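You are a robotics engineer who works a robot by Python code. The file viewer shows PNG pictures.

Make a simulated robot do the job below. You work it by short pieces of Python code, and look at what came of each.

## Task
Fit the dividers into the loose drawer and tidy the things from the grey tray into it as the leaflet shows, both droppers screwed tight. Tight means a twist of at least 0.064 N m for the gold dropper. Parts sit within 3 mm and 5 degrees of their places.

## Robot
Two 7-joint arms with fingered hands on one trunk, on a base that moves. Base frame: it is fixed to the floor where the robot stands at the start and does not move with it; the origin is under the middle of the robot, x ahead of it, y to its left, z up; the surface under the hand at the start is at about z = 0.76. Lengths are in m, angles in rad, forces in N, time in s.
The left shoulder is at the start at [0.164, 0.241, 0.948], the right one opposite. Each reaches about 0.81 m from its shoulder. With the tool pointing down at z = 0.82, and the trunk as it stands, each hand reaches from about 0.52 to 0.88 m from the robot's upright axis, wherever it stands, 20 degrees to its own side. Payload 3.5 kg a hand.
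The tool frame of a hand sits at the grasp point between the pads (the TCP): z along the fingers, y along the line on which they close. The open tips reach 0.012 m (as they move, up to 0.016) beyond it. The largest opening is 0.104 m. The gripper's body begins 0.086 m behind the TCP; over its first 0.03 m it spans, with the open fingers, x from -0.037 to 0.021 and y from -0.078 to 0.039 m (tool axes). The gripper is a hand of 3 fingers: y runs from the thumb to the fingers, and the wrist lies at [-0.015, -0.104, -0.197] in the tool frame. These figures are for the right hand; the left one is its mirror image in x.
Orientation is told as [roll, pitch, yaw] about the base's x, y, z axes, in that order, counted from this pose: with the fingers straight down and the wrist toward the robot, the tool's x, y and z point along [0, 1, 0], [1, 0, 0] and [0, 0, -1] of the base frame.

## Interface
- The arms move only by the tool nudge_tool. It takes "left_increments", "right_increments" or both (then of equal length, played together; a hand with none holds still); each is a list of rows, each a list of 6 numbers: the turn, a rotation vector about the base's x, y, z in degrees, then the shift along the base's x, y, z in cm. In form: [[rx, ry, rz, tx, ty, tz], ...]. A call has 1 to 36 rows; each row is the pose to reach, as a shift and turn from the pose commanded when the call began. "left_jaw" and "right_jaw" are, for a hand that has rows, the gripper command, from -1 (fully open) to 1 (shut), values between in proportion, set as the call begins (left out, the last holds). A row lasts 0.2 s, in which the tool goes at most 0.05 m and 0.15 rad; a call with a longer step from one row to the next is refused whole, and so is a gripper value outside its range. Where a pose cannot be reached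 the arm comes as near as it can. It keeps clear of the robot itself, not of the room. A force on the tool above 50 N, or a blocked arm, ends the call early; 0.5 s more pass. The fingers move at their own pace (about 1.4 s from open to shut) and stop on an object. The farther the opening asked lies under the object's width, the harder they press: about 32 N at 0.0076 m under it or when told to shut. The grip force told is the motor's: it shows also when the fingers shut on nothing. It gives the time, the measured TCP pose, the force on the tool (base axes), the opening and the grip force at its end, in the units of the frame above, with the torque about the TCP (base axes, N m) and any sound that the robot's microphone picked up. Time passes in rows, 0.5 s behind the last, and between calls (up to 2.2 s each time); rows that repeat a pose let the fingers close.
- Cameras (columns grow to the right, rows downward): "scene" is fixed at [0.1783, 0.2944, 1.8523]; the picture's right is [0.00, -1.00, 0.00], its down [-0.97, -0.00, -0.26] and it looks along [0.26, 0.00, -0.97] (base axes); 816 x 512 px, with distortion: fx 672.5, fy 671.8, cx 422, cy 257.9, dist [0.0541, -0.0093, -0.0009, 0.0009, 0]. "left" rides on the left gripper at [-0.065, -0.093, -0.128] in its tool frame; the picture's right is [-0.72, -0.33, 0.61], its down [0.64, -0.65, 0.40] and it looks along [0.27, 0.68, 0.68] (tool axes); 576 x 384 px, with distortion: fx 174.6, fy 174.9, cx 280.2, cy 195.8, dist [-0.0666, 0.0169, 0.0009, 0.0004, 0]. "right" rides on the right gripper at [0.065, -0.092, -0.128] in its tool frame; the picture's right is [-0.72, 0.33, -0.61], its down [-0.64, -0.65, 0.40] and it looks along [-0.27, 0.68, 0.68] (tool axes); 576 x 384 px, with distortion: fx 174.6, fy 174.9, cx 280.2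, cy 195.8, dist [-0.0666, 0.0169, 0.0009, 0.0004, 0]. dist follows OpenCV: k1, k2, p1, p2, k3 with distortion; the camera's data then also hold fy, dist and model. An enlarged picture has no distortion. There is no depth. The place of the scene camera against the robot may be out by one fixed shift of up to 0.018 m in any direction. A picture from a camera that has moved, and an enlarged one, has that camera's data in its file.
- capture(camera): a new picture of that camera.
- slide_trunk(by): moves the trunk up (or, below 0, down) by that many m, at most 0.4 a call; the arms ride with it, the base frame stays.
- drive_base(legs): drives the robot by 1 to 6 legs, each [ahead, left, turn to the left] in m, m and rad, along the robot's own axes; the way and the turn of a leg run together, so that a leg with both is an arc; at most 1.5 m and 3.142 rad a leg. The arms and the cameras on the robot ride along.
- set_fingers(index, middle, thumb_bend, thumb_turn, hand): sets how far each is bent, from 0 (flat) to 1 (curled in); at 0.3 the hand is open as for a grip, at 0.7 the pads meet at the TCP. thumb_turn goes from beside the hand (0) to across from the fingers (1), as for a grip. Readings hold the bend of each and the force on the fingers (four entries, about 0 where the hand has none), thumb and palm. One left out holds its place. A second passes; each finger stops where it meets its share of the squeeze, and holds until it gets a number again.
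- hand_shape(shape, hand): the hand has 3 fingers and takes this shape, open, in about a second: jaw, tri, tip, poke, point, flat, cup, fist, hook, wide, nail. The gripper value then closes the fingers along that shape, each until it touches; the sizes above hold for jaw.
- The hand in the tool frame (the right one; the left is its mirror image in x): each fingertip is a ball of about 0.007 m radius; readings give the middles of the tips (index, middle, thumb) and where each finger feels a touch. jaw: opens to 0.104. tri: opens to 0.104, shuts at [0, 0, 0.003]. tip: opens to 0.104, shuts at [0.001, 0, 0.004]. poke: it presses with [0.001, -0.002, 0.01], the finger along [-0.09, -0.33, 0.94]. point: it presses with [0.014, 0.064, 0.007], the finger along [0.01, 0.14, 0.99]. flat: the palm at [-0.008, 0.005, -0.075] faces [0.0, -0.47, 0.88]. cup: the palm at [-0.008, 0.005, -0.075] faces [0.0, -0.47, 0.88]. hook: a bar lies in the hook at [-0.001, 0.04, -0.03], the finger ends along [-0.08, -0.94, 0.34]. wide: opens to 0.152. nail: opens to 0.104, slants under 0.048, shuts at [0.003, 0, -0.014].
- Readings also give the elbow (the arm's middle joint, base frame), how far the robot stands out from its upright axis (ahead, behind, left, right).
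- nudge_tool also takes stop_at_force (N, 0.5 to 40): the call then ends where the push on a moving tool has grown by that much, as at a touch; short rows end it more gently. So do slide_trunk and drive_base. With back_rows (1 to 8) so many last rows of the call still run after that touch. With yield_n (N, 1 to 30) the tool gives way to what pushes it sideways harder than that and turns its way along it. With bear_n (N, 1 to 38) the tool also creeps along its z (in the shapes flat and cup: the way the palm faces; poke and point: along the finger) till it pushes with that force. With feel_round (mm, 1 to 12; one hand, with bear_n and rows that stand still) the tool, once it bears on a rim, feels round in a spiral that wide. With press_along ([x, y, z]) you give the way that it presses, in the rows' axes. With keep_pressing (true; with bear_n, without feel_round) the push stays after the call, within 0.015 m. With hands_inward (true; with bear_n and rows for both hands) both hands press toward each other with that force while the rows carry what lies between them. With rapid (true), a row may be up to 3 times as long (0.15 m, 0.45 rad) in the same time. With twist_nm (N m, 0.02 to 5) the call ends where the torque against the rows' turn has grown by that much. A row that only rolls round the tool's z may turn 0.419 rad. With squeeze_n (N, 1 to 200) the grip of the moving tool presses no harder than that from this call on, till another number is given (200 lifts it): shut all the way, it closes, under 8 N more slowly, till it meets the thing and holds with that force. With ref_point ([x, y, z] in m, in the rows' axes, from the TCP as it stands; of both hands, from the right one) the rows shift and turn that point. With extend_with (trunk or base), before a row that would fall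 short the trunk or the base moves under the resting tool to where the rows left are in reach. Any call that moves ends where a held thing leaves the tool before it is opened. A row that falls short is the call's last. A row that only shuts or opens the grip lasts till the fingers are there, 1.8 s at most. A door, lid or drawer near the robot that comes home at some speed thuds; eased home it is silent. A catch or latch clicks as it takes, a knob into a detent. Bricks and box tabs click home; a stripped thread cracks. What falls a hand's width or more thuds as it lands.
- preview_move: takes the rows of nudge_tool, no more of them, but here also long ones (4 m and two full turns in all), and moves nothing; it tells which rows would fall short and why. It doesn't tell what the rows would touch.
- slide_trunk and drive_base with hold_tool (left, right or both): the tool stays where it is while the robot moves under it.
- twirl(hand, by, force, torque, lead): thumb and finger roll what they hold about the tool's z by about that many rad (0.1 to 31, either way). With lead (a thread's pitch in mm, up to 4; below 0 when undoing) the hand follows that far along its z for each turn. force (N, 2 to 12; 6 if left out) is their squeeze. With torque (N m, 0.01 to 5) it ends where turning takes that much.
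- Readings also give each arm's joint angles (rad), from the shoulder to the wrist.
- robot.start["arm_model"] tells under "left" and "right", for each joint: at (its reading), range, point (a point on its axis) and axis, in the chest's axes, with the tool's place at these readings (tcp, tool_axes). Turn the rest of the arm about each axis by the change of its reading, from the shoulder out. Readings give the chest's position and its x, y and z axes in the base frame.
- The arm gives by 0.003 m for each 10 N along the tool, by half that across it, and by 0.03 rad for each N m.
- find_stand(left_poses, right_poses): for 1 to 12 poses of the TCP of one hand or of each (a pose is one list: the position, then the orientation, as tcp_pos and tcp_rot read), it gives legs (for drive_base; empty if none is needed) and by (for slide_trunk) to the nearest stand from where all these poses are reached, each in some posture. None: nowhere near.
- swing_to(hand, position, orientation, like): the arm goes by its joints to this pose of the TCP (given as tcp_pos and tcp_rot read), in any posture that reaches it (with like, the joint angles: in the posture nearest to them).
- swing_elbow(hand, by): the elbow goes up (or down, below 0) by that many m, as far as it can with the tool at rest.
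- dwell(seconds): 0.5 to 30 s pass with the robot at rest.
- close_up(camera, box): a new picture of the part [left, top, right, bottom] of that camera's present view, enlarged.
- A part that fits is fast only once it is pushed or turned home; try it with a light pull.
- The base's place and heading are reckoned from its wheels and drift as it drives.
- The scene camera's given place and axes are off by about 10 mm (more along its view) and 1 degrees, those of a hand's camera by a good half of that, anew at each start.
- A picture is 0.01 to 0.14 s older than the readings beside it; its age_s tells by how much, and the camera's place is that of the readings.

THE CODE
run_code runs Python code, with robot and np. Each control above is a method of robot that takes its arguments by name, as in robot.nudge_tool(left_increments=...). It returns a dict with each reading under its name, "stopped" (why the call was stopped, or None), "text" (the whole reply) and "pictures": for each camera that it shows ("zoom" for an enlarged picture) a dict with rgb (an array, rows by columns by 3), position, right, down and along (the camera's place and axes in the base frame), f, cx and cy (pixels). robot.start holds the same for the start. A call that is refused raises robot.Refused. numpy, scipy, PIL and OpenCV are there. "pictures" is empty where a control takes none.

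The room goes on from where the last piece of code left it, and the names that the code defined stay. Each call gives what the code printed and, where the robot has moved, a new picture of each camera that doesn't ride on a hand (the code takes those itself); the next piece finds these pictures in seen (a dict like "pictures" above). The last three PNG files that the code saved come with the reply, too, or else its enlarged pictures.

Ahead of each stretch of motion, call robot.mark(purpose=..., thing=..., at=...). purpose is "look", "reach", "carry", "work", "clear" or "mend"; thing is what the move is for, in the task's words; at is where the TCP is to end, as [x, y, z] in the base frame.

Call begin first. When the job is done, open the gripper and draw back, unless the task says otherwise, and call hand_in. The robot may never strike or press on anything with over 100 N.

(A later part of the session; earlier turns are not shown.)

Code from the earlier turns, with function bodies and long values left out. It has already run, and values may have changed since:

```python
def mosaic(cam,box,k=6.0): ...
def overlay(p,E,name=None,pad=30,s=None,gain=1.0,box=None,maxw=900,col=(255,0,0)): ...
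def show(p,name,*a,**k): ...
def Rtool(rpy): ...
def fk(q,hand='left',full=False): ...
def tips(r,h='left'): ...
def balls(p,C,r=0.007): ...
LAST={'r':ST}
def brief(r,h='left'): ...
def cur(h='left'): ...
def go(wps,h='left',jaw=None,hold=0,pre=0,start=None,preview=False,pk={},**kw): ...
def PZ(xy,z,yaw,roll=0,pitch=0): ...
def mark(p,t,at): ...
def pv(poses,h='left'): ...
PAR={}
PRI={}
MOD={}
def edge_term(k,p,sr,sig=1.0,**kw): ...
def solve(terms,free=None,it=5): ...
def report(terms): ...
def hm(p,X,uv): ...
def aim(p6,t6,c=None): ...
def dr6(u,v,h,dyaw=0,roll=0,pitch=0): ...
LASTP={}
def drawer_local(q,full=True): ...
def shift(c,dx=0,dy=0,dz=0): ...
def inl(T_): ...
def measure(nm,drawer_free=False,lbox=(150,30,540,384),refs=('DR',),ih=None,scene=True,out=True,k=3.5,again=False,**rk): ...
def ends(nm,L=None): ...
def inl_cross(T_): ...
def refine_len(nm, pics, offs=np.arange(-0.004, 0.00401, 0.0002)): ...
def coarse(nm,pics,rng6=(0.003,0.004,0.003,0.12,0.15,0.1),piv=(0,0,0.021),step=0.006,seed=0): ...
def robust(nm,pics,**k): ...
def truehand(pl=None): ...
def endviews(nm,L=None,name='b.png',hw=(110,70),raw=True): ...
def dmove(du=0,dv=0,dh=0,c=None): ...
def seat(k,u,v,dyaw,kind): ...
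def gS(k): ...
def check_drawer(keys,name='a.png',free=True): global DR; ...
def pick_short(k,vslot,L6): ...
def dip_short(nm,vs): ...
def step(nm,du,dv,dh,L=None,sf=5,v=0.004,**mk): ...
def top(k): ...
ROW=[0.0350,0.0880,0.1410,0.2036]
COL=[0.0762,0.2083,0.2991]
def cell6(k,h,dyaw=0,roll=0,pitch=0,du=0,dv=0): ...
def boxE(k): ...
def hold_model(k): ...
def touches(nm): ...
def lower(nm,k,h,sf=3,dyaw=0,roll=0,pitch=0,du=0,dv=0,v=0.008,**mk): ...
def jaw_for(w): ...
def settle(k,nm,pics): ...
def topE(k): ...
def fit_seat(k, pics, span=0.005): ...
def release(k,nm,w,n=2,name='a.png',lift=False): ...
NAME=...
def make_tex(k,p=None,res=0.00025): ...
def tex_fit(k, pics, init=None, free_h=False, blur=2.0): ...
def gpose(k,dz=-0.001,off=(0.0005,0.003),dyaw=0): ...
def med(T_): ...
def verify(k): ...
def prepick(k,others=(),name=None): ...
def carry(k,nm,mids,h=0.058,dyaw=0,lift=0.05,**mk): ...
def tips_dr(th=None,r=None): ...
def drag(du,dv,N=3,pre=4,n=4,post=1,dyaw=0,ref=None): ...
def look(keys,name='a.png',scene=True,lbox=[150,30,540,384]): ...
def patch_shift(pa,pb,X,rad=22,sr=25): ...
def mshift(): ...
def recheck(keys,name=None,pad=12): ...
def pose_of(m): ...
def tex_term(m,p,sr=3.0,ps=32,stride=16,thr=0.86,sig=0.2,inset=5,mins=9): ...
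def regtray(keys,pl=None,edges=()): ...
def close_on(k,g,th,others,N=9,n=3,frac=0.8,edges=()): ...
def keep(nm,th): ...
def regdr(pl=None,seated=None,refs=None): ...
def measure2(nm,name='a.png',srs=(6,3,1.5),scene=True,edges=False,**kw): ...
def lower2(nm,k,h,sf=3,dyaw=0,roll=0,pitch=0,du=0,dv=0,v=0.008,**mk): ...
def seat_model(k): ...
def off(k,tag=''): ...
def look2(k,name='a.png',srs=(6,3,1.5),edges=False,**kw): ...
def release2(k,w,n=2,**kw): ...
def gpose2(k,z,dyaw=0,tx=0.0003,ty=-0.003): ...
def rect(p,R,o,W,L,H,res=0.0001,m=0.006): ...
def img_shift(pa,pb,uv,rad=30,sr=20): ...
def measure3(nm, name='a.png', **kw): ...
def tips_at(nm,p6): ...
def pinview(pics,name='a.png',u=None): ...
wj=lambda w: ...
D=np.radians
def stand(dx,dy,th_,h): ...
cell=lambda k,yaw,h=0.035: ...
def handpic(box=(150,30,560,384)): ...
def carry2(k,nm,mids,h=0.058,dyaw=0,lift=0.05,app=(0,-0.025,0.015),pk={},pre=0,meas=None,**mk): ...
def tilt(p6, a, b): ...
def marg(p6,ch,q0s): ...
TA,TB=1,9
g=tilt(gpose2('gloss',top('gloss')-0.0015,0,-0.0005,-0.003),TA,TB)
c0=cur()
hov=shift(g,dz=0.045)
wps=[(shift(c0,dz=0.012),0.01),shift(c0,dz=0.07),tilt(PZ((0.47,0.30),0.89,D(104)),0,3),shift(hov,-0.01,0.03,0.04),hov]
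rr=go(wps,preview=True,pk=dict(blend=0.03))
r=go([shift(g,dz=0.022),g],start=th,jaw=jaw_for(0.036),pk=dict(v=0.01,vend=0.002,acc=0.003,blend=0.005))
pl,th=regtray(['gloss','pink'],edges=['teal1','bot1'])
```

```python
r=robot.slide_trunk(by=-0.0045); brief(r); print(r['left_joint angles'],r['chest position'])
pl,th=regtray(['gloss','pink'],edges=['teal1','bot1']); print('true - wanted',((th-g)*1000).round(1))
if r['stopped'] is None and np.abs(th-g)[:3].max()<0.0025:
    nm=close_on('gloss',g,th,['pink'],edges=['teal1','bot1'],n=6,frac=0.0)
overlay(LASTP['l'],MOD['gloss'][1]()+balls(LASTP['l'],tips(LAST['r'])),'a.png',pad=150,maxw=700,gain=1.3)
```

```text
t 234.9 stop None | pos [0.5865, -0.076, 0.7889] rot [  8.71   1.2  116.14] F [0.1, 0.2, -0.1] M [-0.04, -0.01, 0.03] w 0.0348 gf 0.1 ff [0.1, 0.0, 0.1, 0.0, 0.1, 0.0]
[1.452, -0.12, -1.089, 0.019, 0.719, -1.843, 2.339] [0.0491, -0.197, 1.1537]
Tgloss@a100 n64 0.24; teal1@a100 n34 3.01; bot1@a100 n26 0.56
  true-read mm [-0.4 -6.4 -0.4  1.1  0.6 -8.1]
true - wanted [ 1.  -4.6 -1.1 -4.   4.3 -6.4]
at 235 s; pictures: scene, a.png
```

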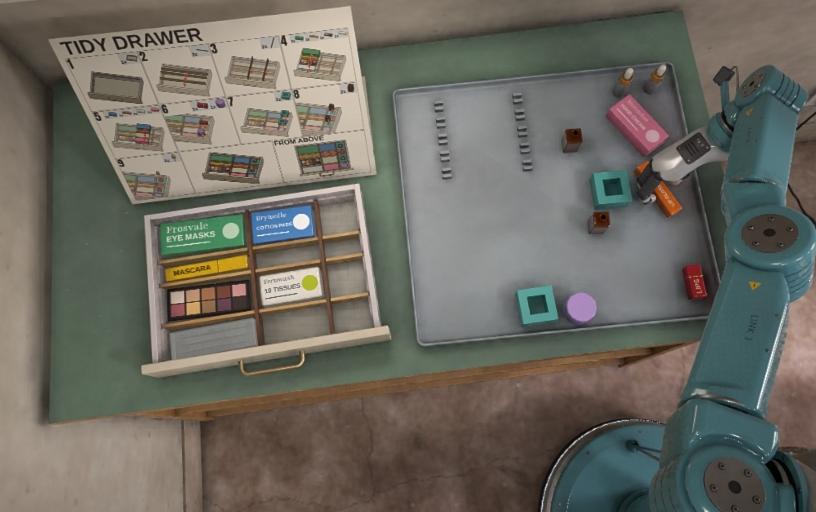

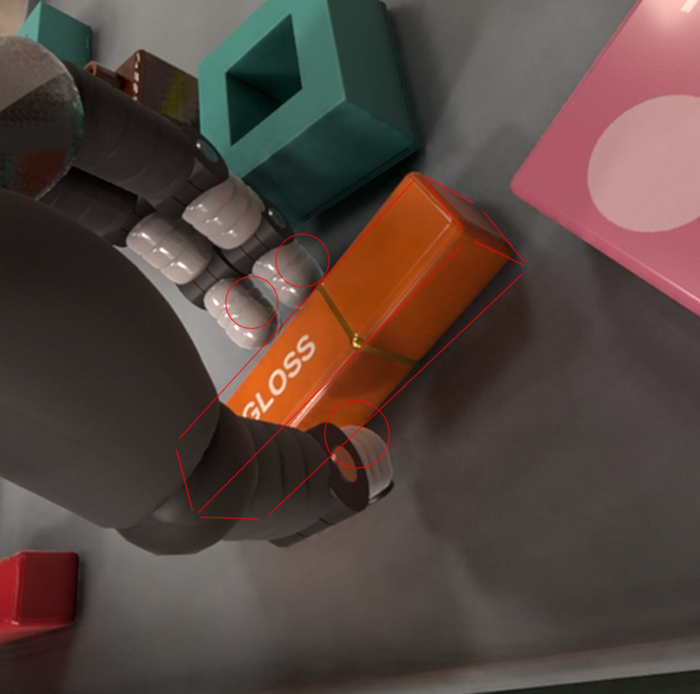

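```python
def regtray(keys,pl=None,edges=(),srs=(8,4,2,1.5)):
    pl=pl or handpic(); a=pl['adjn']
    for sr in srs: T_=[tex_term(k,pl,sr) for k in keys]+[edge_term(k,pl,sr*1.5+1,mask=hm,sig=2) for k in edges]; solve(T_,free=[a])
    report(T_); th=truehand(pl); print('  true-read mm',((th-cur())*1000).round(1)); return pl,th
pl,th=regtray(['pink','teal1'],edges=['teal1','bot1'],srs=(12,8,4,2,1.5)); print('true - wanted',((th-g)*1000).round(1))
old=PAR['pgloss'].copy()
for sr in (8,4,1.5): T_=[tex_term('gloss',pl,sr)]; solve(T_,free=['pgloss'])
report(T_); print('gloss moved',((PAR['pgloss']-old)*1000).round(1))
overlay(pl,sum([MOD[k][1]() for k in ('gloss','pink','teal1','bot1','bot2','lips')],[])+balls(pl,np.array(LAST['r']['left_fingertips'])@Rtool(th[3:]).T+th[:3]),'a.png',maxw=1000,gain=1.3)
```

```text
Tpink@a101 n264 0.01; Tteal1@a101 n124 0.03; teal1@a101 n105 0.43; bot1@a101 n36 1.99
  true-read mm [ -0.4   1.6   0.6 -10.4 -13.   -6.8]
true - wanted [  0.9   3.3  -0.1 -15.5  -9.2  -5.1]
Tgloss@a101 n68 0.02
gloss moved [-1.2  8.7 90.6]
at 235 s; pictures: a.png
```

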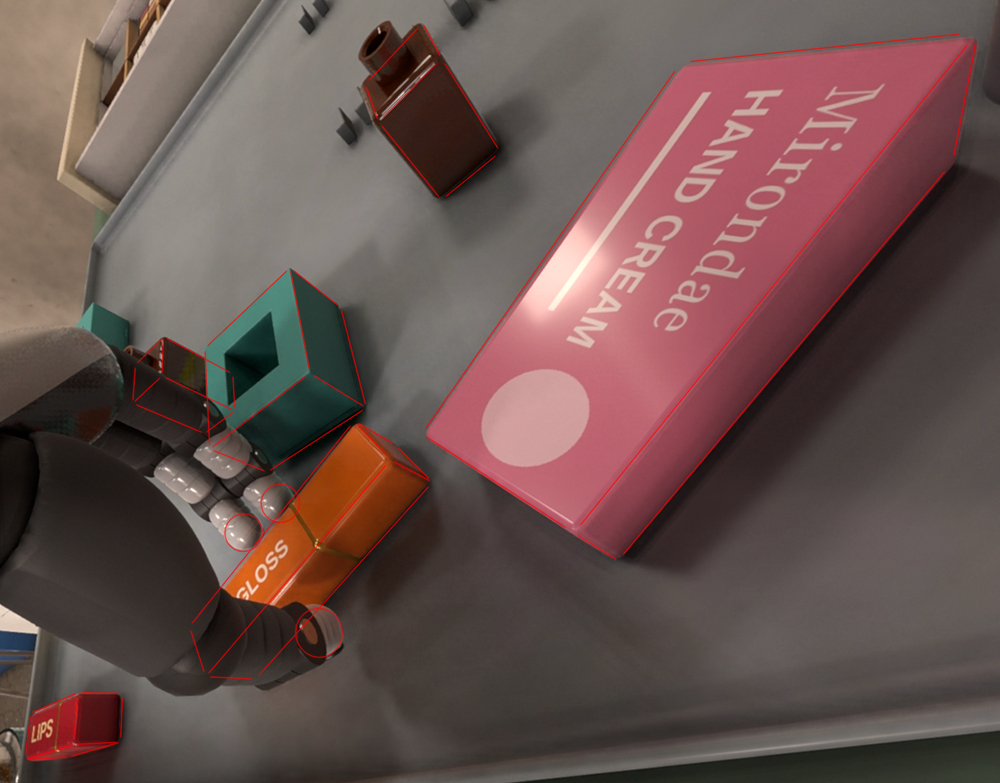

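```python
nm=close_on('gloss',th,th,['pink','teal1'],edges=['teal1'],n=6,frac=0.0)
overlay(LASTP['l'],MOD[nm][1](),'a.png',pad=150,maxw=700,gain=1.3)
```

```text
t 237.1 stop None | pos [0.5864, -0.0761, 0.7889] rot [  8.65   1.09 116.02] F [0.1, 0.0, -0.2] M [-0.01, -0.02, 0.01] w 0.0181 gf 8.9 ff [5.0, 2.6, 0.1, 0.0, 7.7, 0.0]
    left_mean force: [0.09, 0.17, 0.08] / left_touch: [[-0.0063, 0.0112, 0.004], [0.0117, 0.0105, 0.0043], [0.0002, -0.0118, 0.003]] / right_mean force: [-0.12, -0.02, -0.17] / left joints allow a turn about the tool's z of: [0.0, 0.0]
    tips [[-0.0057, 0.0159, 0.0044], [0.0108, 0.0163, 0.0042], [0.0001, -0.0173, 0.0032]]
Tpink@a102 n264 0.01; Tteal1@a102 n126 0.04; teal1@a102 n109 0.52
  true-read mm [-1.7 -2.6  0.1 -2.4 -2.   0.5]
Traceback (most recent call last):
  File "code169", line 1, in <module>
    nm=close_on('gloss',th,th,['pink','teal1'],edges=['teal1'],n=6,frac=0.0)
  File "code120", line 5, in close_on
    for sr in (4,2,1.5): T_=[tex_term(nm,pl,sr)]; sd=solve(T_,free=[nm])
                                                     ~~~~~^^^^^^^^^^^^^^
  File "code31", line 107, in solve
    if np.abs(dx).max()<2e-5: break
       ~~~~~~~~~~~~~~^^
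ValueError: zero-size array to reduction operation maximum which has no identity
at 237 s; pictures: scene, 1930_zoom.png, 1931_zoom.png, 1932_zoom.png
```

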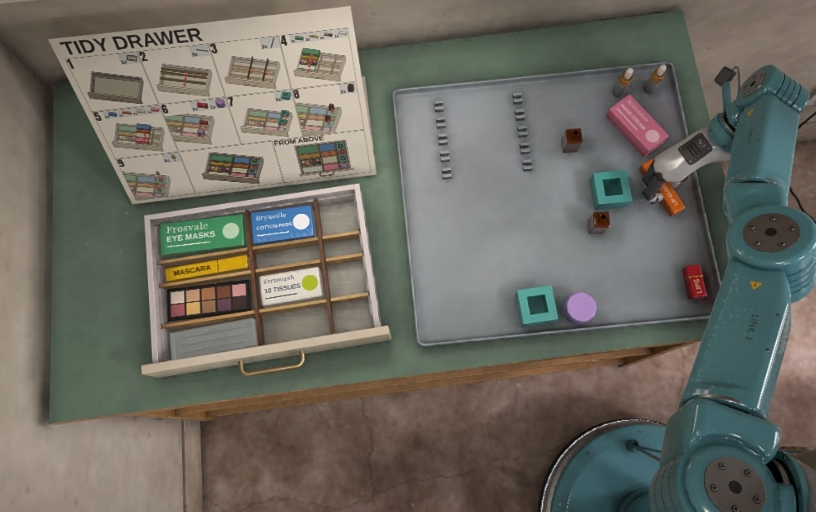

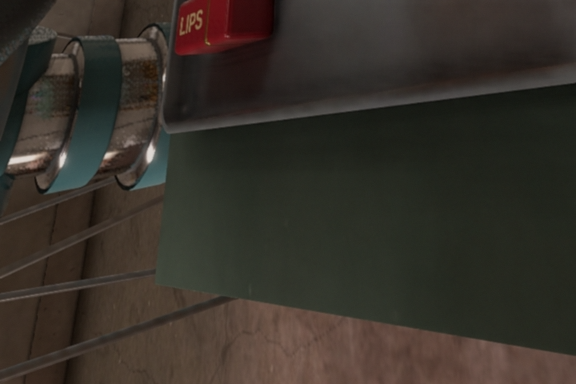

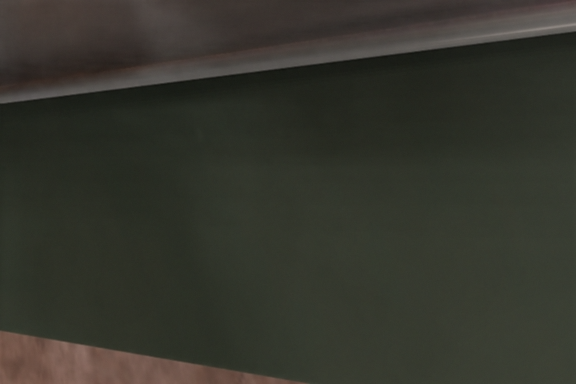

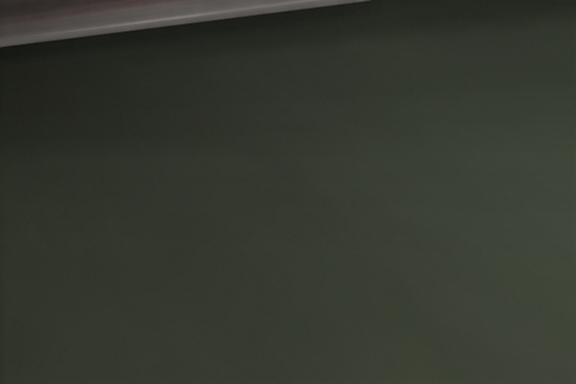

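```python
pl=LASTP['l']; th=truehand(pl); T=Rtool(th[3:])
PAR['pgloss'][:]=[*(th[:3]+T@[-0.001,-0.002,0.004])[:2],th[5]]; PRI['pgloss']=(PAR['pgloss'].copy(),np.array([.01,.01,.1]))
for sr in (8,4,1.5): T_=[tex_term('gloss',pl,sr)]; solve(T_,free=['pgloss'])
report(T_); nm=hold_model('gloss'); keep(nm,th); touches(nm)
overlay(pl,MOD[nm][1](),'a.png',pad=150,maxw=700,gain=1.3)
c0=th; h6=aim(PAR[nm],cell6('gloss',0.05),c0); print(h6,np.degrees(h6[3:]))
mid=lambda c0,h6:[np.r_[0.52,0.2,0.89,(c0[3:]+h6[3:])/2]]
wps=[(shift(c0,dz=0.015),0.012),shift(c0,dz=0.08)]+mid(c0,h6)+[shift(h6,0.005,-0.04,0.025),h6]
rr=go(wps,start=c0,preview=True,pk=dict(blend=0.03)); rr=go(wps+[shift(h6,dz=-0.036)],start=c0,preview=True,pk=dict(blend=0.03))
```

```text
Tgloss@a102 n48 0.03
  in hand [-6.6 -0.7 20.3] [-8.54 -0.67  2.1 ]
  tips in thing [[16.8, -2.1, 15.6], [17.8, 14.2, 18.2], [-16.2, 4.6, 18.2]] touch [[12.1, -2.5, 16.0], [12.0, 15.3, 18.3], [-10.7, 4.5, 18.3]]
  tips in drawer [[71.0, 826.4, 12.2], [86.8, 830.5, 14.8], [67.2, 859.8, 14.8]]
[0.4584 0.547  0.8425 0.1486 0.017  0.1403] [8.5145 0.9758 8.0412]
22 rows: left hand would fall short: row 2, 3, 4, 5, 6, 7, 8, 9, 10, 11, 12, 13, 14, 15, 16, 17, 18, 19, 20, 21, 22 (row 2: joint 4 at its end (1 is at the shoulder); short by 0.014 m and 0.0 rad; another posture of the arm reaches the last pose; with extend_with the robot looks for a place from which the rows are in reach)

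23 rows: left hand would fall short: row 2, 3, 4, 5, 6, 7, 8, 9, 10, 11, 12, 13, 14, 15, 16, 17, 18, 19, 20, 21, 22, 23 (row 2: joint 4 at its end (1 is at the shoulder); short by 0.014 m and 0.0 rad; another posture of the arm reaches the last pose; with extend_with the robot looks for a place from which the rows are in reach)
at 237 s; pictures: scene, a.png
```

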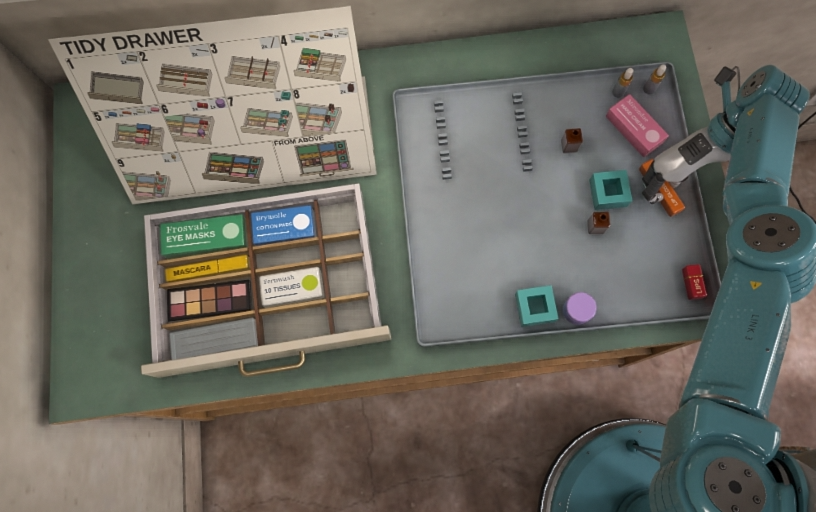

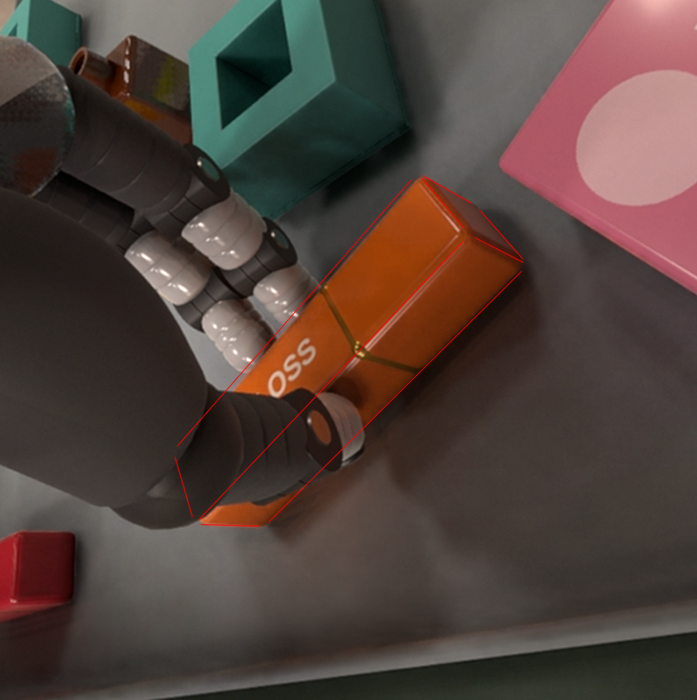

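```python
r=LAST['r']; qn=np.array(r['left_joint angles']); print(qn); ch=(np.array(r['chest position']),np.array(r['chest axes']).T)
for q4 in (0.0,0.035,0.1,0.15,0.2,0.3,0.5):
    q=qn.copy(); q[3]=q4; P,T_,pts,axs=fk(q,'left',True); print(q4,round(np.linalg.norm(pts[5]-pts[1]),5),round(np.linalg.norm(pts[6]-pts[1]),5))
P,T_,pts,axs=fk(qn,'left',True); S=ch[1]@pts[1]+ch[0]; Wr=ch[1]@pts[5]+ch[0]; print('shoulder',S,'wrist',Wr,'tcp',ch[1]@P+ch[0],cur()[:3])
c=cur(); n_=(Wr-S)/np.linalg.norm(Wr-S); Rr=np.linalg.norm(Wr-S)
def on_sphere(dz,extra=0.0):
    w=Wr+[0,0,dz]; hd=np.r_[n_[:2],0]/np.linalg.norm(n_[:2]); hz=np.sqrt((Rr+extra)**2-(w[2]-S[2])**2); w=np.r_[S[:2]+hd[:2]*hz,w[2]]; return shift(c,*(w-Wr))
for ex in (0,0.001,0.002):
    ps=[on_sphere(z,ex) for z in (0.005,0.015,0.03,0.045)]; print(ex,ps[-1][:3]-c[:3],pv(ps)); print('   then',pv(ps+[shift(ps[-1],-0.02,0.01,0.02),np.r_[0.52,0.2,0.89,(c0[3:]+h6[3:])/2]]))
```

```text
[ 1.452 -0.12  -1.093  0.019  0.721 -1.843  2.34 ]
0.0 0.58007 0.56779
0.035 0.58099 0.56944
0.1 0.58221 0.57205
0.15 0.58274 0.57365
0.2 0.5829 0.5749
0.3 0.58214 0.57631
0.5 0.57626 0.57485
shoulder [0.1213 0.0333 1.1503] wrist [ 0.6436 -0.1604  0.9869] tcp [ 0.5862 -0.0764  0.7876] [ 0.5864 -0.0761  0.7889]
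0 [ 0.0106 -0.0039  0.045 ] every row is in reach 
   then left hand would fall short: row 5, 6 (row 5: joint 4 at its end (1 is at the shoulder); short by 0.027 m and 0.0 rad; another posture of the arm reaches the last pose; with extend_with the robot looks for a place from which the rows are in reach) 
0.001 [ 0.0115 -0.0043  0.045 ] every row is in reach 
   then every row is in reach 
0.002 [ 0.0125 -0.0046  0.045 ] every row is in reach 
   then every row is in reach
at 237 s; pictures: scene
```

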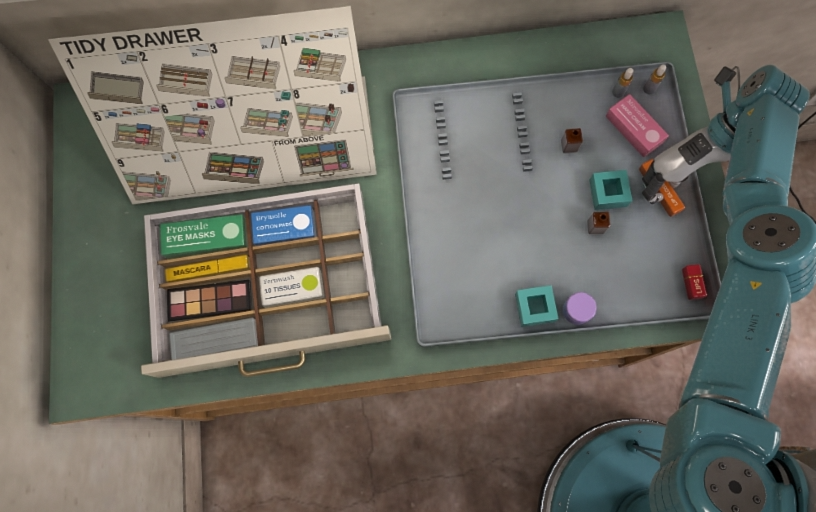

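```python
dl=lambda z,ex:shift(c0,*(on_sphere(z,ex)-c)[:3])
wps=[(dl(0.012,0.0005),0.008),(dl(0.03,0.002),0.012),(dl(0.05,0.002),0.015),shift(dl(0.05,0.002),-0.025,0.02,0.035)]+mid(c0,h6)+[shift(h6,0.005,-0.04,0.025),h6]
rr=go(wps+[shift(h6,dz=-0.034)],start=c0,preview=True,pk=dict(blend=0.02)); rr=go(wps,start=c0,preview=True,pk=dict(blend=0.02))
if 'every row' in rr['text']:
    mark('carry',NAME['gloss'],shift(h6,dz=-0.03))
    r=go(wps,start=c0,pk=dict(blend=0.02)); th=measure2(nm)
```

```text
25 rows: every row is in reach

25 rows: every row is in reach

25 rows t 242.6 stop None | pos [0.4602, 0.55, 0.8403] rot [9.   1.32 7.85] F [-0.6, 0.0, 0.5] M [-0.01, -0.02, 0.06] w 0.0185 gf 8.8 ff [5.7, 2.6, 0.1, 0.0, 8.4, 0.0]
    left_touch: [[-0.0061, 0.011, 0.0038], [0.0114, 0.0102, 0.004], [-0.0003, -0.0114, 0.0031]] / left joints allow a turn about the tool's z of: [0.0, 0.0]
    off target mm [ 1.8  3.  -2.2] deg [ 0.48  0.34 -0.19] q [2.044, 1.705, -2.295, 0.827, 2.176, -0.648, -0.812]
Tsgreen@a103 n254 0.05; Tspal@a103 n452 0.02; Tsblue@a103 n80 0.11; Tstissue@a103 n350 0.06; DR@a103 n615 1.17; sA@a103 n226 0.93; sB@a103 n284 0.46; sC@a103 n165 1.22; sS1@a103 n113 0.66; sS2@a103 n227 0.34
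  true-read mm [ 1.6 -3.2  0.9 -1.8 -7.4  0.4]
Tfgloss@a103 n50 0.02
  u,v,h,roll,pitch,yaw [ 83.75 209.13  47.39  -0.14  -0.38   1.09] sd [ 0.8  1.2  1.1 15.  17.  10.4]
  in hand [-6.9  0.4 21.5] [-9.07 -0.76  3.39]
  tips in thing [[15.8, -2.4, 16.8], [17.2, 13.8, 19.5], [-17.0, 5.0, 19.6]] touch [[10.9, -2.6, 17.4], [11.1, 14.7, 20.0], [-11.1, 4.3, 19.5]]
  tips in drawer [[68.0, 211.2, 64.3], [67.0, 194.9, 67.0], [101.0, 204.4, 66.9]]
at 243 s; pictures: scene, a.png
```

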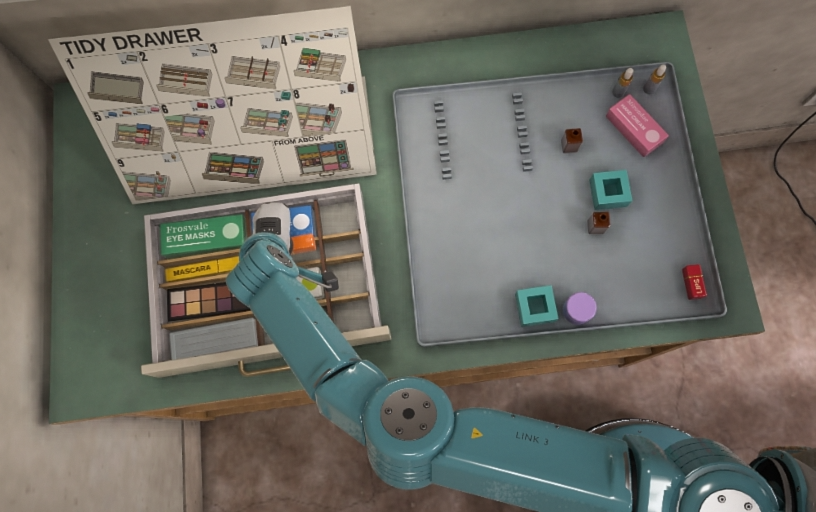

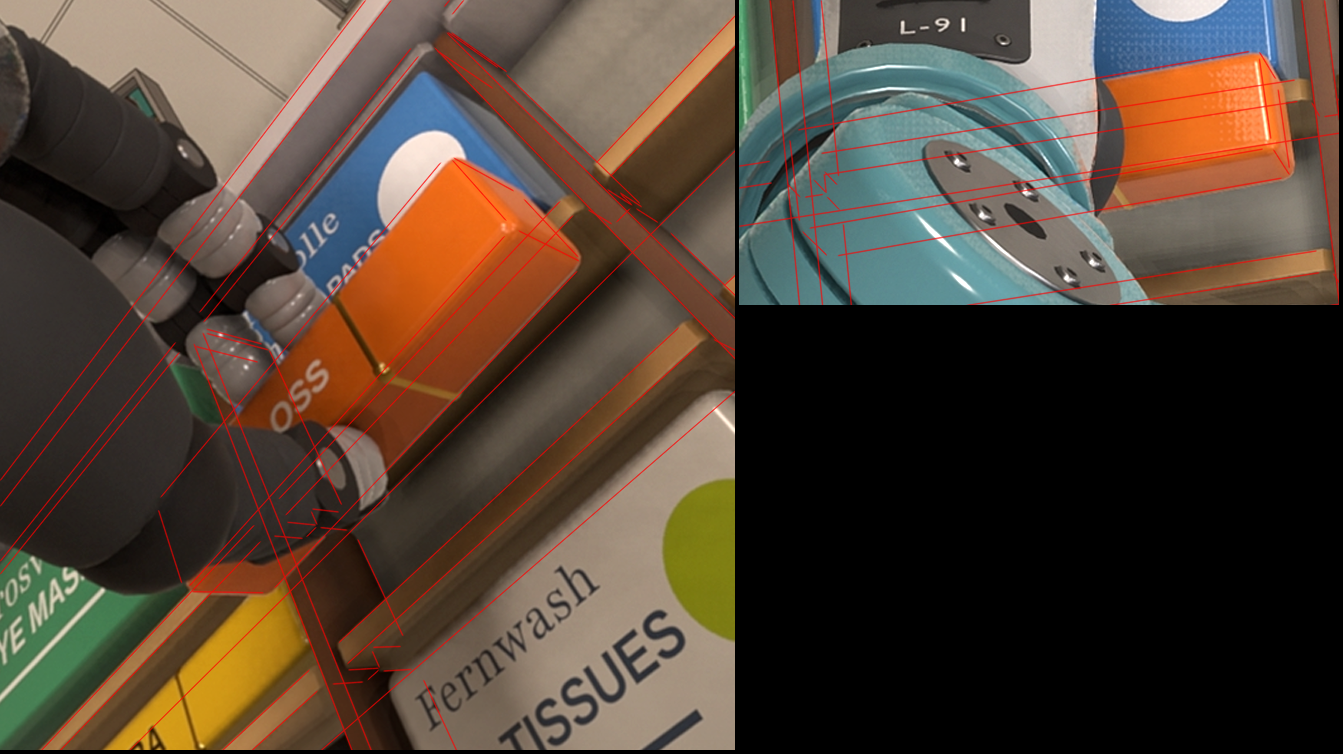

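```python
r=lower2(nm,'gloss',0.0205,du=-0.0003,dv=0.0025,v=0.008)
```

```text
4 rows t 244.2 stop None | pos [0.4564, 0.5469, 0.814] rot [9.17 1.38 6.65] F [-0.6, 0.9, -0.6] M [0.02, -0.03, 0.02] w 0.0185 gf 8.9 ff [5.7, 2.6, 0.0, 0.1, 8.5, 0.0]
    left_touch: [[-0.0056, 0.0102, 0.004], [0.0107, 0.0098, 0.0043], [-0.0004, -0.0124, 0.0045]] / left joints allow a turn about the tool's z of: [0.0, 0.0]
    off target mm [-2.   2.5 -0.3] deg [ 0.15  0.09 -0.15] q [2.1, 1.644, -2.581, 0.778, 2.524, -0.564, -1.014]
Tsgreen@a104 n316 0.06; Tspal@a104 n446 0.02; Tsblue@a104 n102 0.03; Tstissue@a104 n348 0.07; DR@a104 n587 1.21; sA@a104 n177 1.12; sB@a104 n248 0.54; sC@a104 n236 1.37; sS1@a104 n96 0.52; sS2@a104 n223 0.35
  true-read mm [ 2.1 -2.6  2.2 -1.8 -6.6 -1. ]
Tfgloss@a104 n50 0.01
  u,v,h,roll,pitch,yaw [ 87.13 210.62  21.98   0.23  -0.23   0.02] sd [ 0.8  1.2  1.1 15.1 17.1 10.5]
  in hand [-6.7  0.7 22. ] [-8.88 -0.67  3.6 ]
  tips in thing [[15.5, -2.7, 17.2], [16.9, 13.5, 19.9], [-17.3, 4.8, 20.0]] touch [[9.8, -2.3, 17.7], [10.4, 13.8, 19.9], [-12.4, 4.3, 18.5]]
  tips in drawer [[71.7, 213.4, 39.2], [70.3, 197.2, 42.0], [104.5, 205.9, 41.9]]
want 88.0 208.3 hand err [ 0.2 -0.1  1.9  0.8 -5.  -3.6]
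at 244 s; pictures: scene, a.png
```

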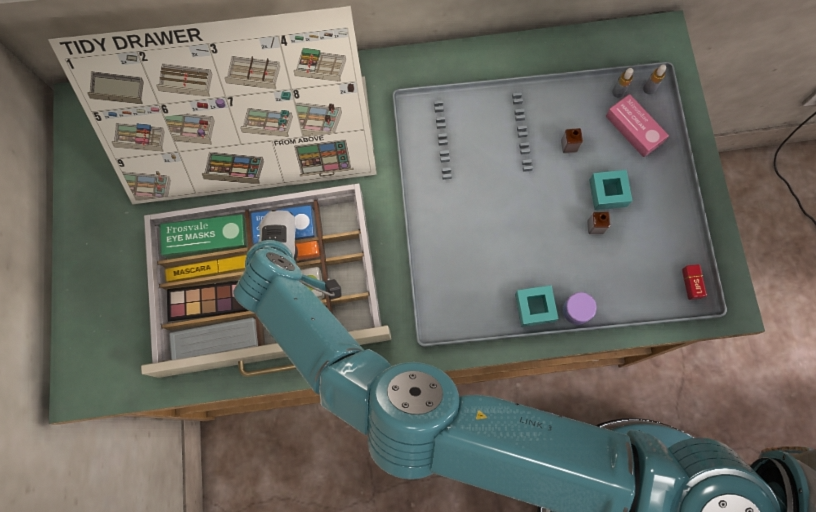

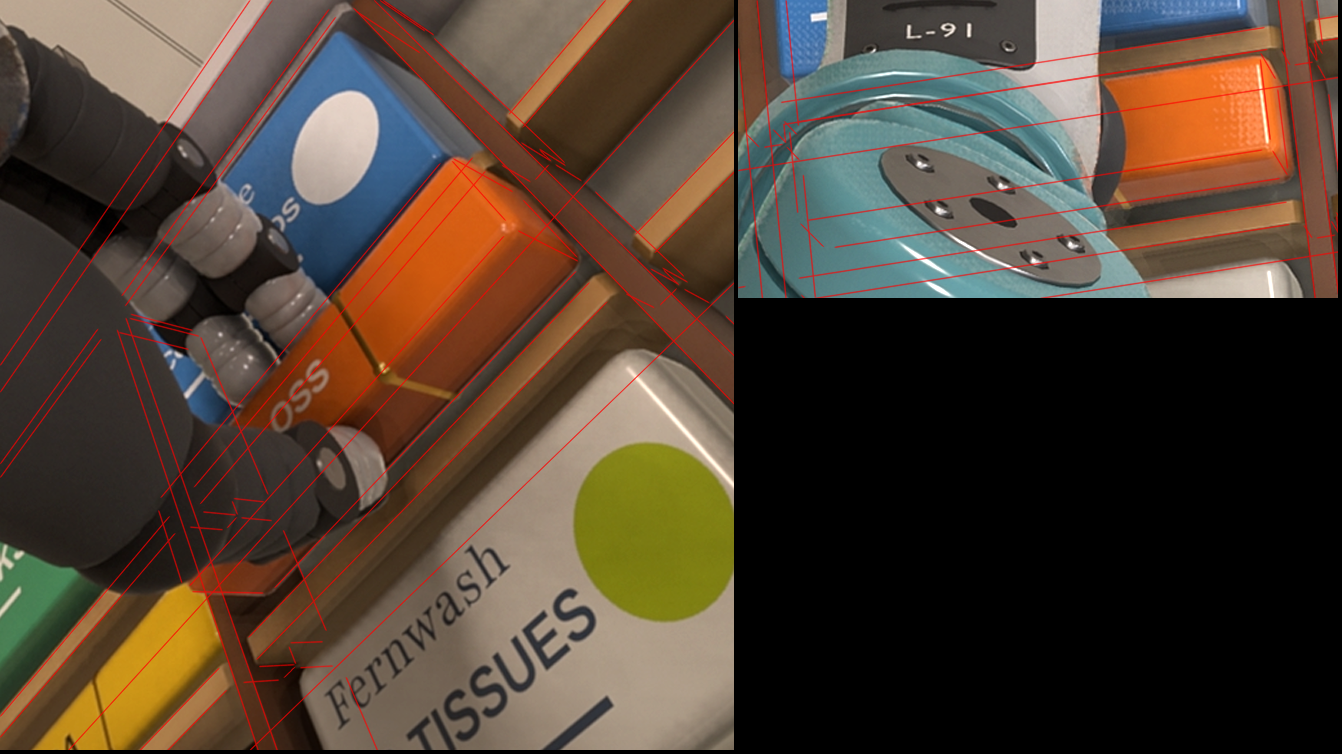

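```python
b=LAST['r']['left_bend']; print(b)
mark('clear',NAME['gloss'],cur())
r=robot.set_fingers(thumb_bend=0.42,hand='left'); brief(r); print(r['left_fingertips'],r['left_bend'])
seat_model('gloss'); look2('gloss')
```

```text
[0.63, 0.64, 0.63, 1.0]
t 245.4 stop None | pos [0.4564, 0.5469, 0.814] rot [9.17 1.38 6.65] F [0.5, 0.3, -0.4] M [0.04, 0.0, 0.01] w 0.0449 gf 0.0 ff [0.1, 0.0, 0.0, 0.0, 0.1, 0.0]
    left_mean force: [-0.14, 0.01, -0.07] / right_mean force: [-0.28, 0.08, 0.36]
[[-0.0057, 0.0159, 0.0044], [0.0108, 0.0163, 0.0042], [0.0034, -0.0424, 0.0027]] [0.63, 0.63, 0.46, 1.0]
Tsgreen@a105 n196 0.05; Tspal@a105 n448 0.02; Tsblue@a105 n120 0.03; Tstissue@a105 n294 0.09; DR@a105 n560 1.13; sA@a105 n194 1.05; sB@a105 n242 0.54; sC@a105 n233 1.21; sS1@a105 n74 0.80; sS2@a105 n221 0.34
  true-read mm [ 1.9 -2.5  2.2 -1.8 -6.7 -0.5]
Tsgloss@a105 n90 0.02
  gloss left off: du 4.4 dv 1.6 (4.7 mm), 0.7 deg
  no match in scene
  tips in drawer [[72.0, 213.3, 39.3], [70.6, 197.0, 42.1], [129.6, 201.1, 43.4]]
at 245 s; pictures: scene, a.png
```

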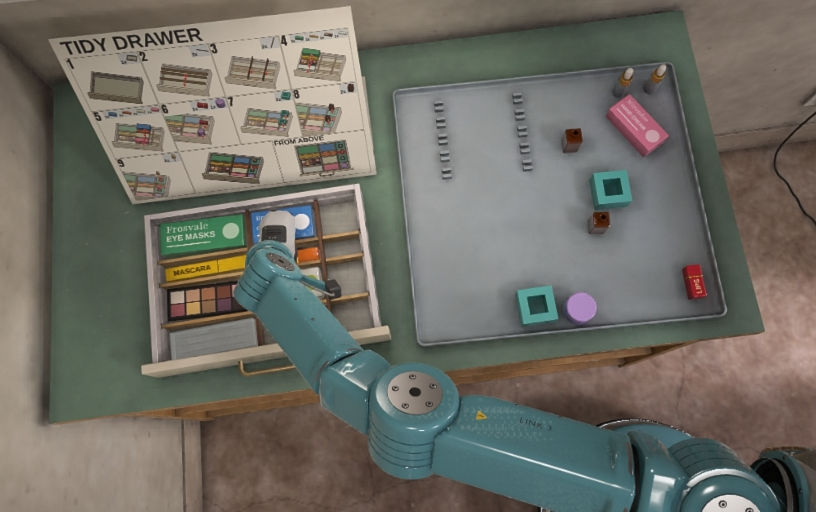

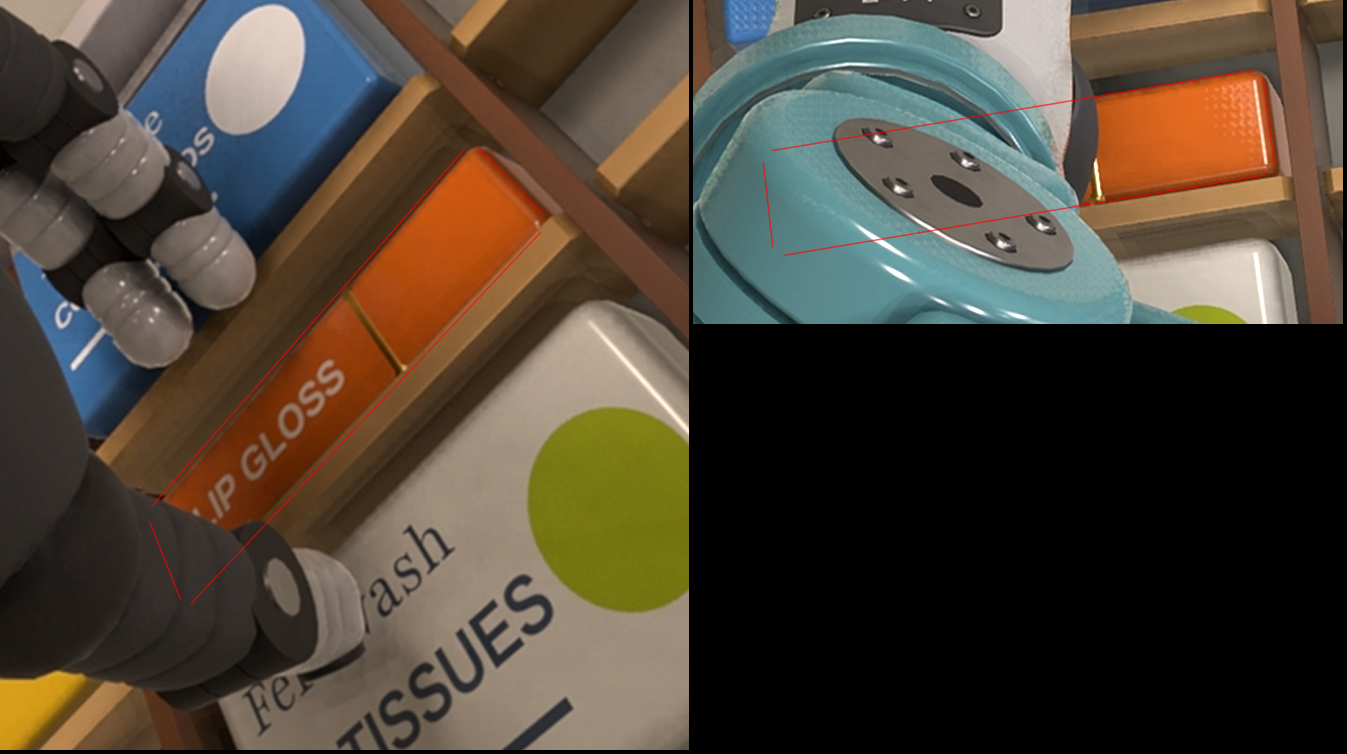

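```python
t=tips_dr(); d=(np.array([96.3,210.0,31.8])-t[0])/1000; print(d)
wps=[dmove(d[0]*0.9,d[1],0.0),dmove(*d)]
rr=go(wps+[dmove(d[0],d[1],d[2]-0.005),dmove(d[0]-0.008,d[1]-0.003,d[2]-0.005)],preview=True,pk=dict(v=0.01,blend=0.004,vend=0.003))
if 'every row' in rr['text']:
    mark('mend',NAME['gloss'],dmove(*d))
    r=go(wps,pk=dict(v=0.01,blend=0.004,vend=0.003)); look2('gloss',srs=(3,1.5))
```

```text
[ 0.0243 -0.0033 -0.0075]
5 rows: every row is in reach

4 rows t 246.5 stop None | pos [0.4313, 0.5471, 0.8072] rot [9.17 1.38 6.65] F [-0.4, 0.4, -0.4] M [-0.01, 0.0, -0.01] w 0.0462 gf 0.1 ff [0.1, 0.0, 0.0, 0.0, 0.0, 0.1]
    left joints allow a turn about the tool's z of: [0.0, 0.0]
    off target mm [-0.6  1.2  0.7] deg [0. 0. 0.] q [2.056, 1.738, -2.477, 0.86, 2.402, -0.543, -0.988]
Tsgreen@a106 n90 0.12; Tspal@a106 n438 0.03; Tsblue@a106 n124 0.05; Tstissue@a106 n210 0.10; DR@a106 n572 0.99; sA@a106 n175 0.98; sB@a106 n221 0.68; sC@a106 n292 0.79; sS1@a106 n79 1.30; sS2@a106 n235 0.36
  true-read mm [ 1.7 -2.9  1.4 -0.9 -5.9 -0.8]
Tsgloss@a106 n26 0.05
  gloss left off: du 3.5 dv 1.5 (3.8 mm), 2.2 deg
  no match in scene
  tips in drawer [[96.9, 209.0, 31.6], [95.5, 192.8, 34.4], [156.7, 195.8, 35.7]]
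at 247 s; pictures: scene, a.png
```

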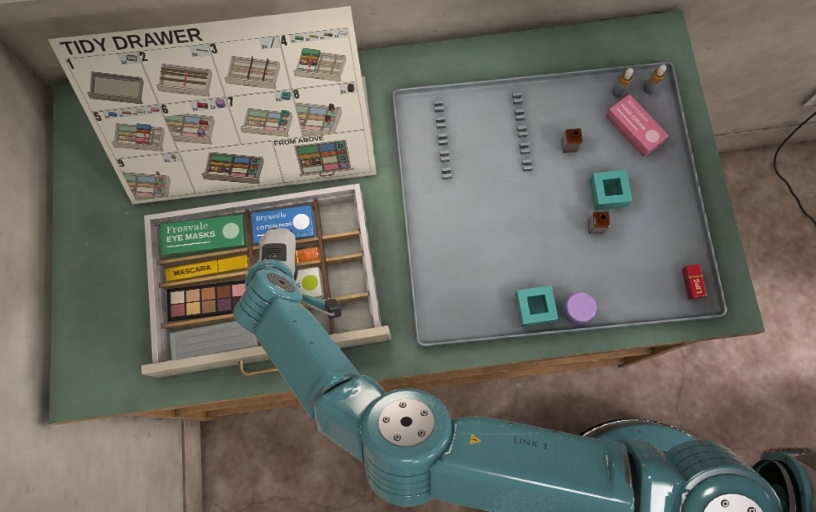

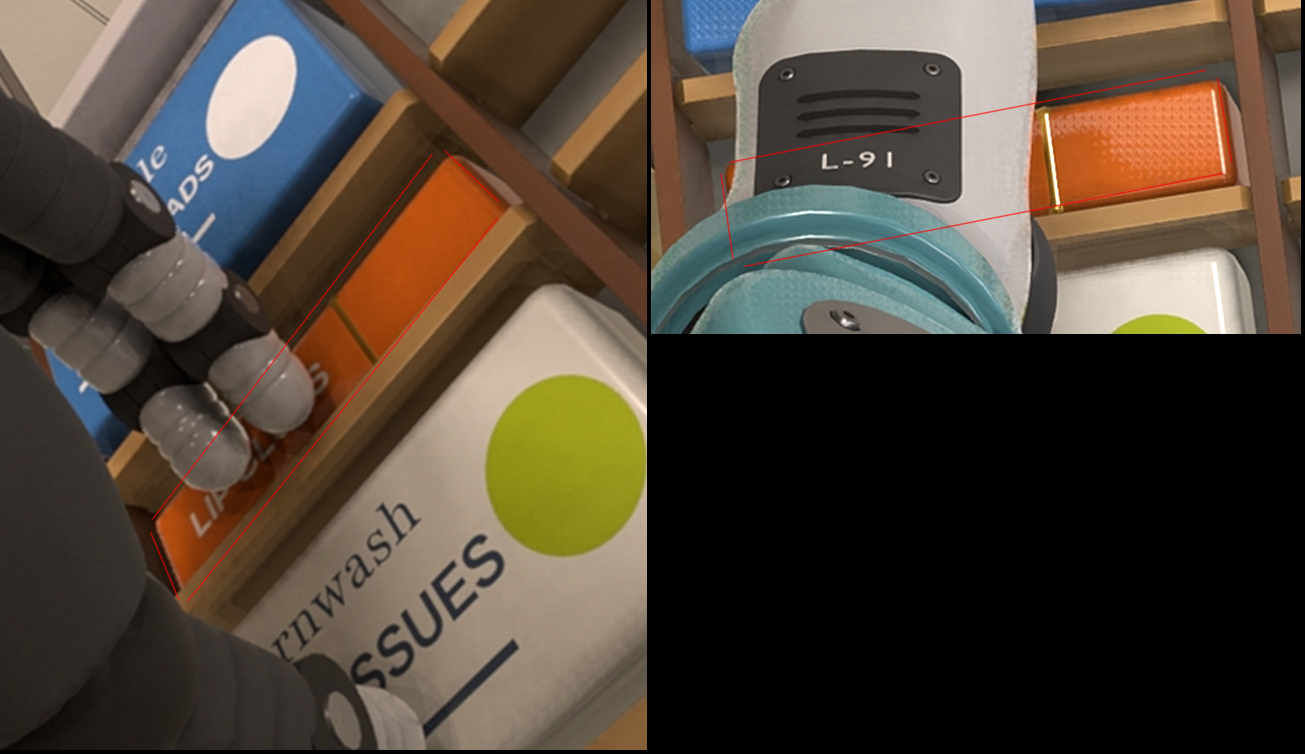

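```python
PAR['sgloss'][:]=[ROW[1]+0.0044,COL[1]+0.0016,D(0.7)]
GB=[250,225,335,285]; ref_s=mosaic('scene',GB)
def gshift():
    pb=mosaic('scene',GB)
    for uv_,rad in (((0.0835,0.2235),12),((0.0835,0.2575),12),((0.092,0.2235),12),((0.092,0.258),12)): print('  ',uv_,patch_shift(ref_s,pb,dr6(uv_[0],uv_[1],0.0231)[:3],rad=rad,sr=28))
    return pb
r=drag(-0.0062,-0.0022,N=3,pre=4,n=5,post=1)
pb=gshift(); look2('gloss',srs=(6,3,1.5))
```

```text
t 248.7 stop None | pos [0.4371, 0.5505, 0.8038] rot [9.17 1.26 6.65] F [-0.6, -1.0, 4.0] M [0.02, -0.08, -0.01] w 0.0447 gf 1.6 ff [3.3, 0.1, 0.1, 0.1, 0.0, 0.0]
    left_touch: [[-0.0082, 0.0153, 0.0112], -, -] / left joints allow a turn about the tool's z of: [0.0, 0.0]
   tips [[-0.0052, 0.0153, 0.0026], [0.0108, 0.0163, 0.0042], [0.0043, -0.0447, 0.003]]
   (0.0835, 0.2235) (array([-2.14, -1.4 ]), 0.71)
   (0.0835, 0.2575) (array([-1.99, -1.32]), 0.97)
   (0.092, 0.2235) (array([-7.16, -1.42]), 0.94)
   (0.092, 0.258) (array([-2.35, -1.34]), 0.98)
Tsgreen@a107 n108 0.11; Tspal@a107 n446 0.03; Tsblue@a107 n128 0.05; Tstissue@a107 n214 0.11; DR@a107 n571 1.06; sA@a107 n191 1.03; sB@a107 n219 0.58; sC@a107 n277 0.88; sS1@a107 n72 1.21; sS2@a107 n227 0.32
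  true-read mm [ 1.2 -2.8  1.3 -2.1 -6.6 -0.3]
Tsgloss@a107 n22 0.05
  gloss left off: du 1.7 dv 0.2 (1.7 mm), 1.9 deg
  no match in scene
  tips in drawer [[91.6, 206.3, 30.0], [89.7, 190.3, 31.0], [150.9, 193.3, 32.0]]
at 249 s; pictures: scene, a.png
```

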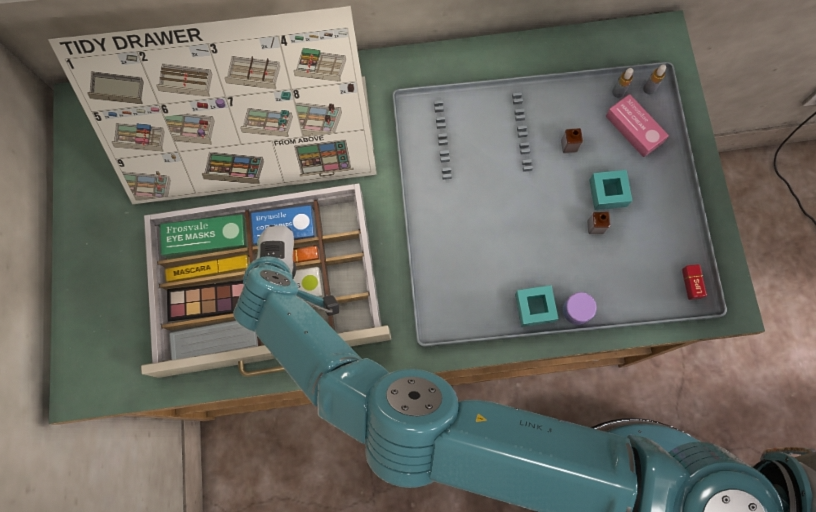

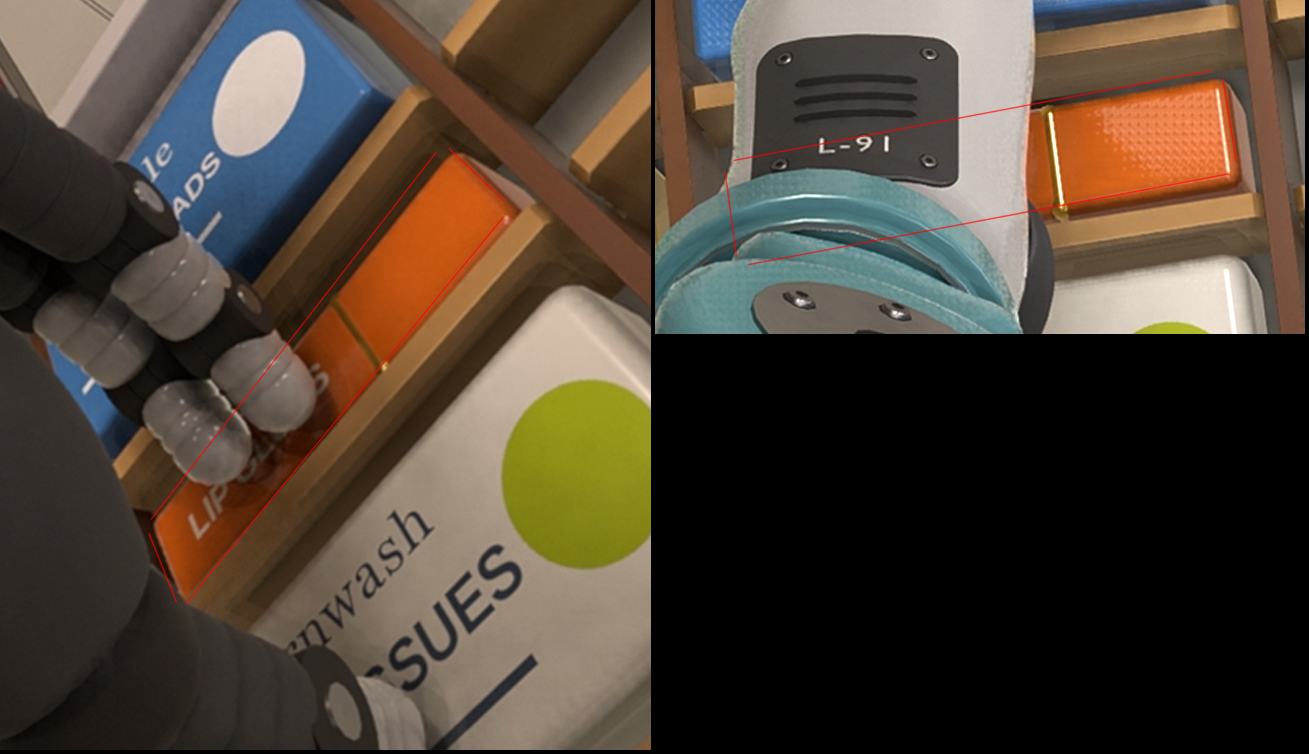

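```python
r=drag(-0.0028,-0.0003,N=3,pre=0,n=3,post=1)
pb=gshift(); show(pb,'a.png',s=1.2)
```

```text
t 249.7 stop None | pos [0.4387, 0.5519, 0.8046] rot [9.17 1.38 6.65] F [-1.5, -1.2, 2.7] M [-0.03, -0.05, -0.01] w 0.0442 gf 1.5 ff [3.0, 0.0, 0.0, 0.0, 0.1, 0.0]
    left_touch: [[-0.0097, 0.0146, 0.0106], -, -] / left joints allow a turn about the tool's z of: [0.0, 0.0]
   tips [[-0.0049, 0.014, 0.003], [0.0108, 0.0163, 0.0042], [0.0043, -0.0447, 0.003]]
   (0.0835, 0.2235) (array([-2.92, -1.42]), 0.65)
   (0.0835, 0.2575) (array([-2.83, -1.36]), 0.97)
   (0.092, 0.2235) (array([-6.78, -1.47]), 0.95)
   (0.092, 0.258) (array([-2.2 , -1.39]), 0.99)
at 250 s; pictures: scene, a.png
```

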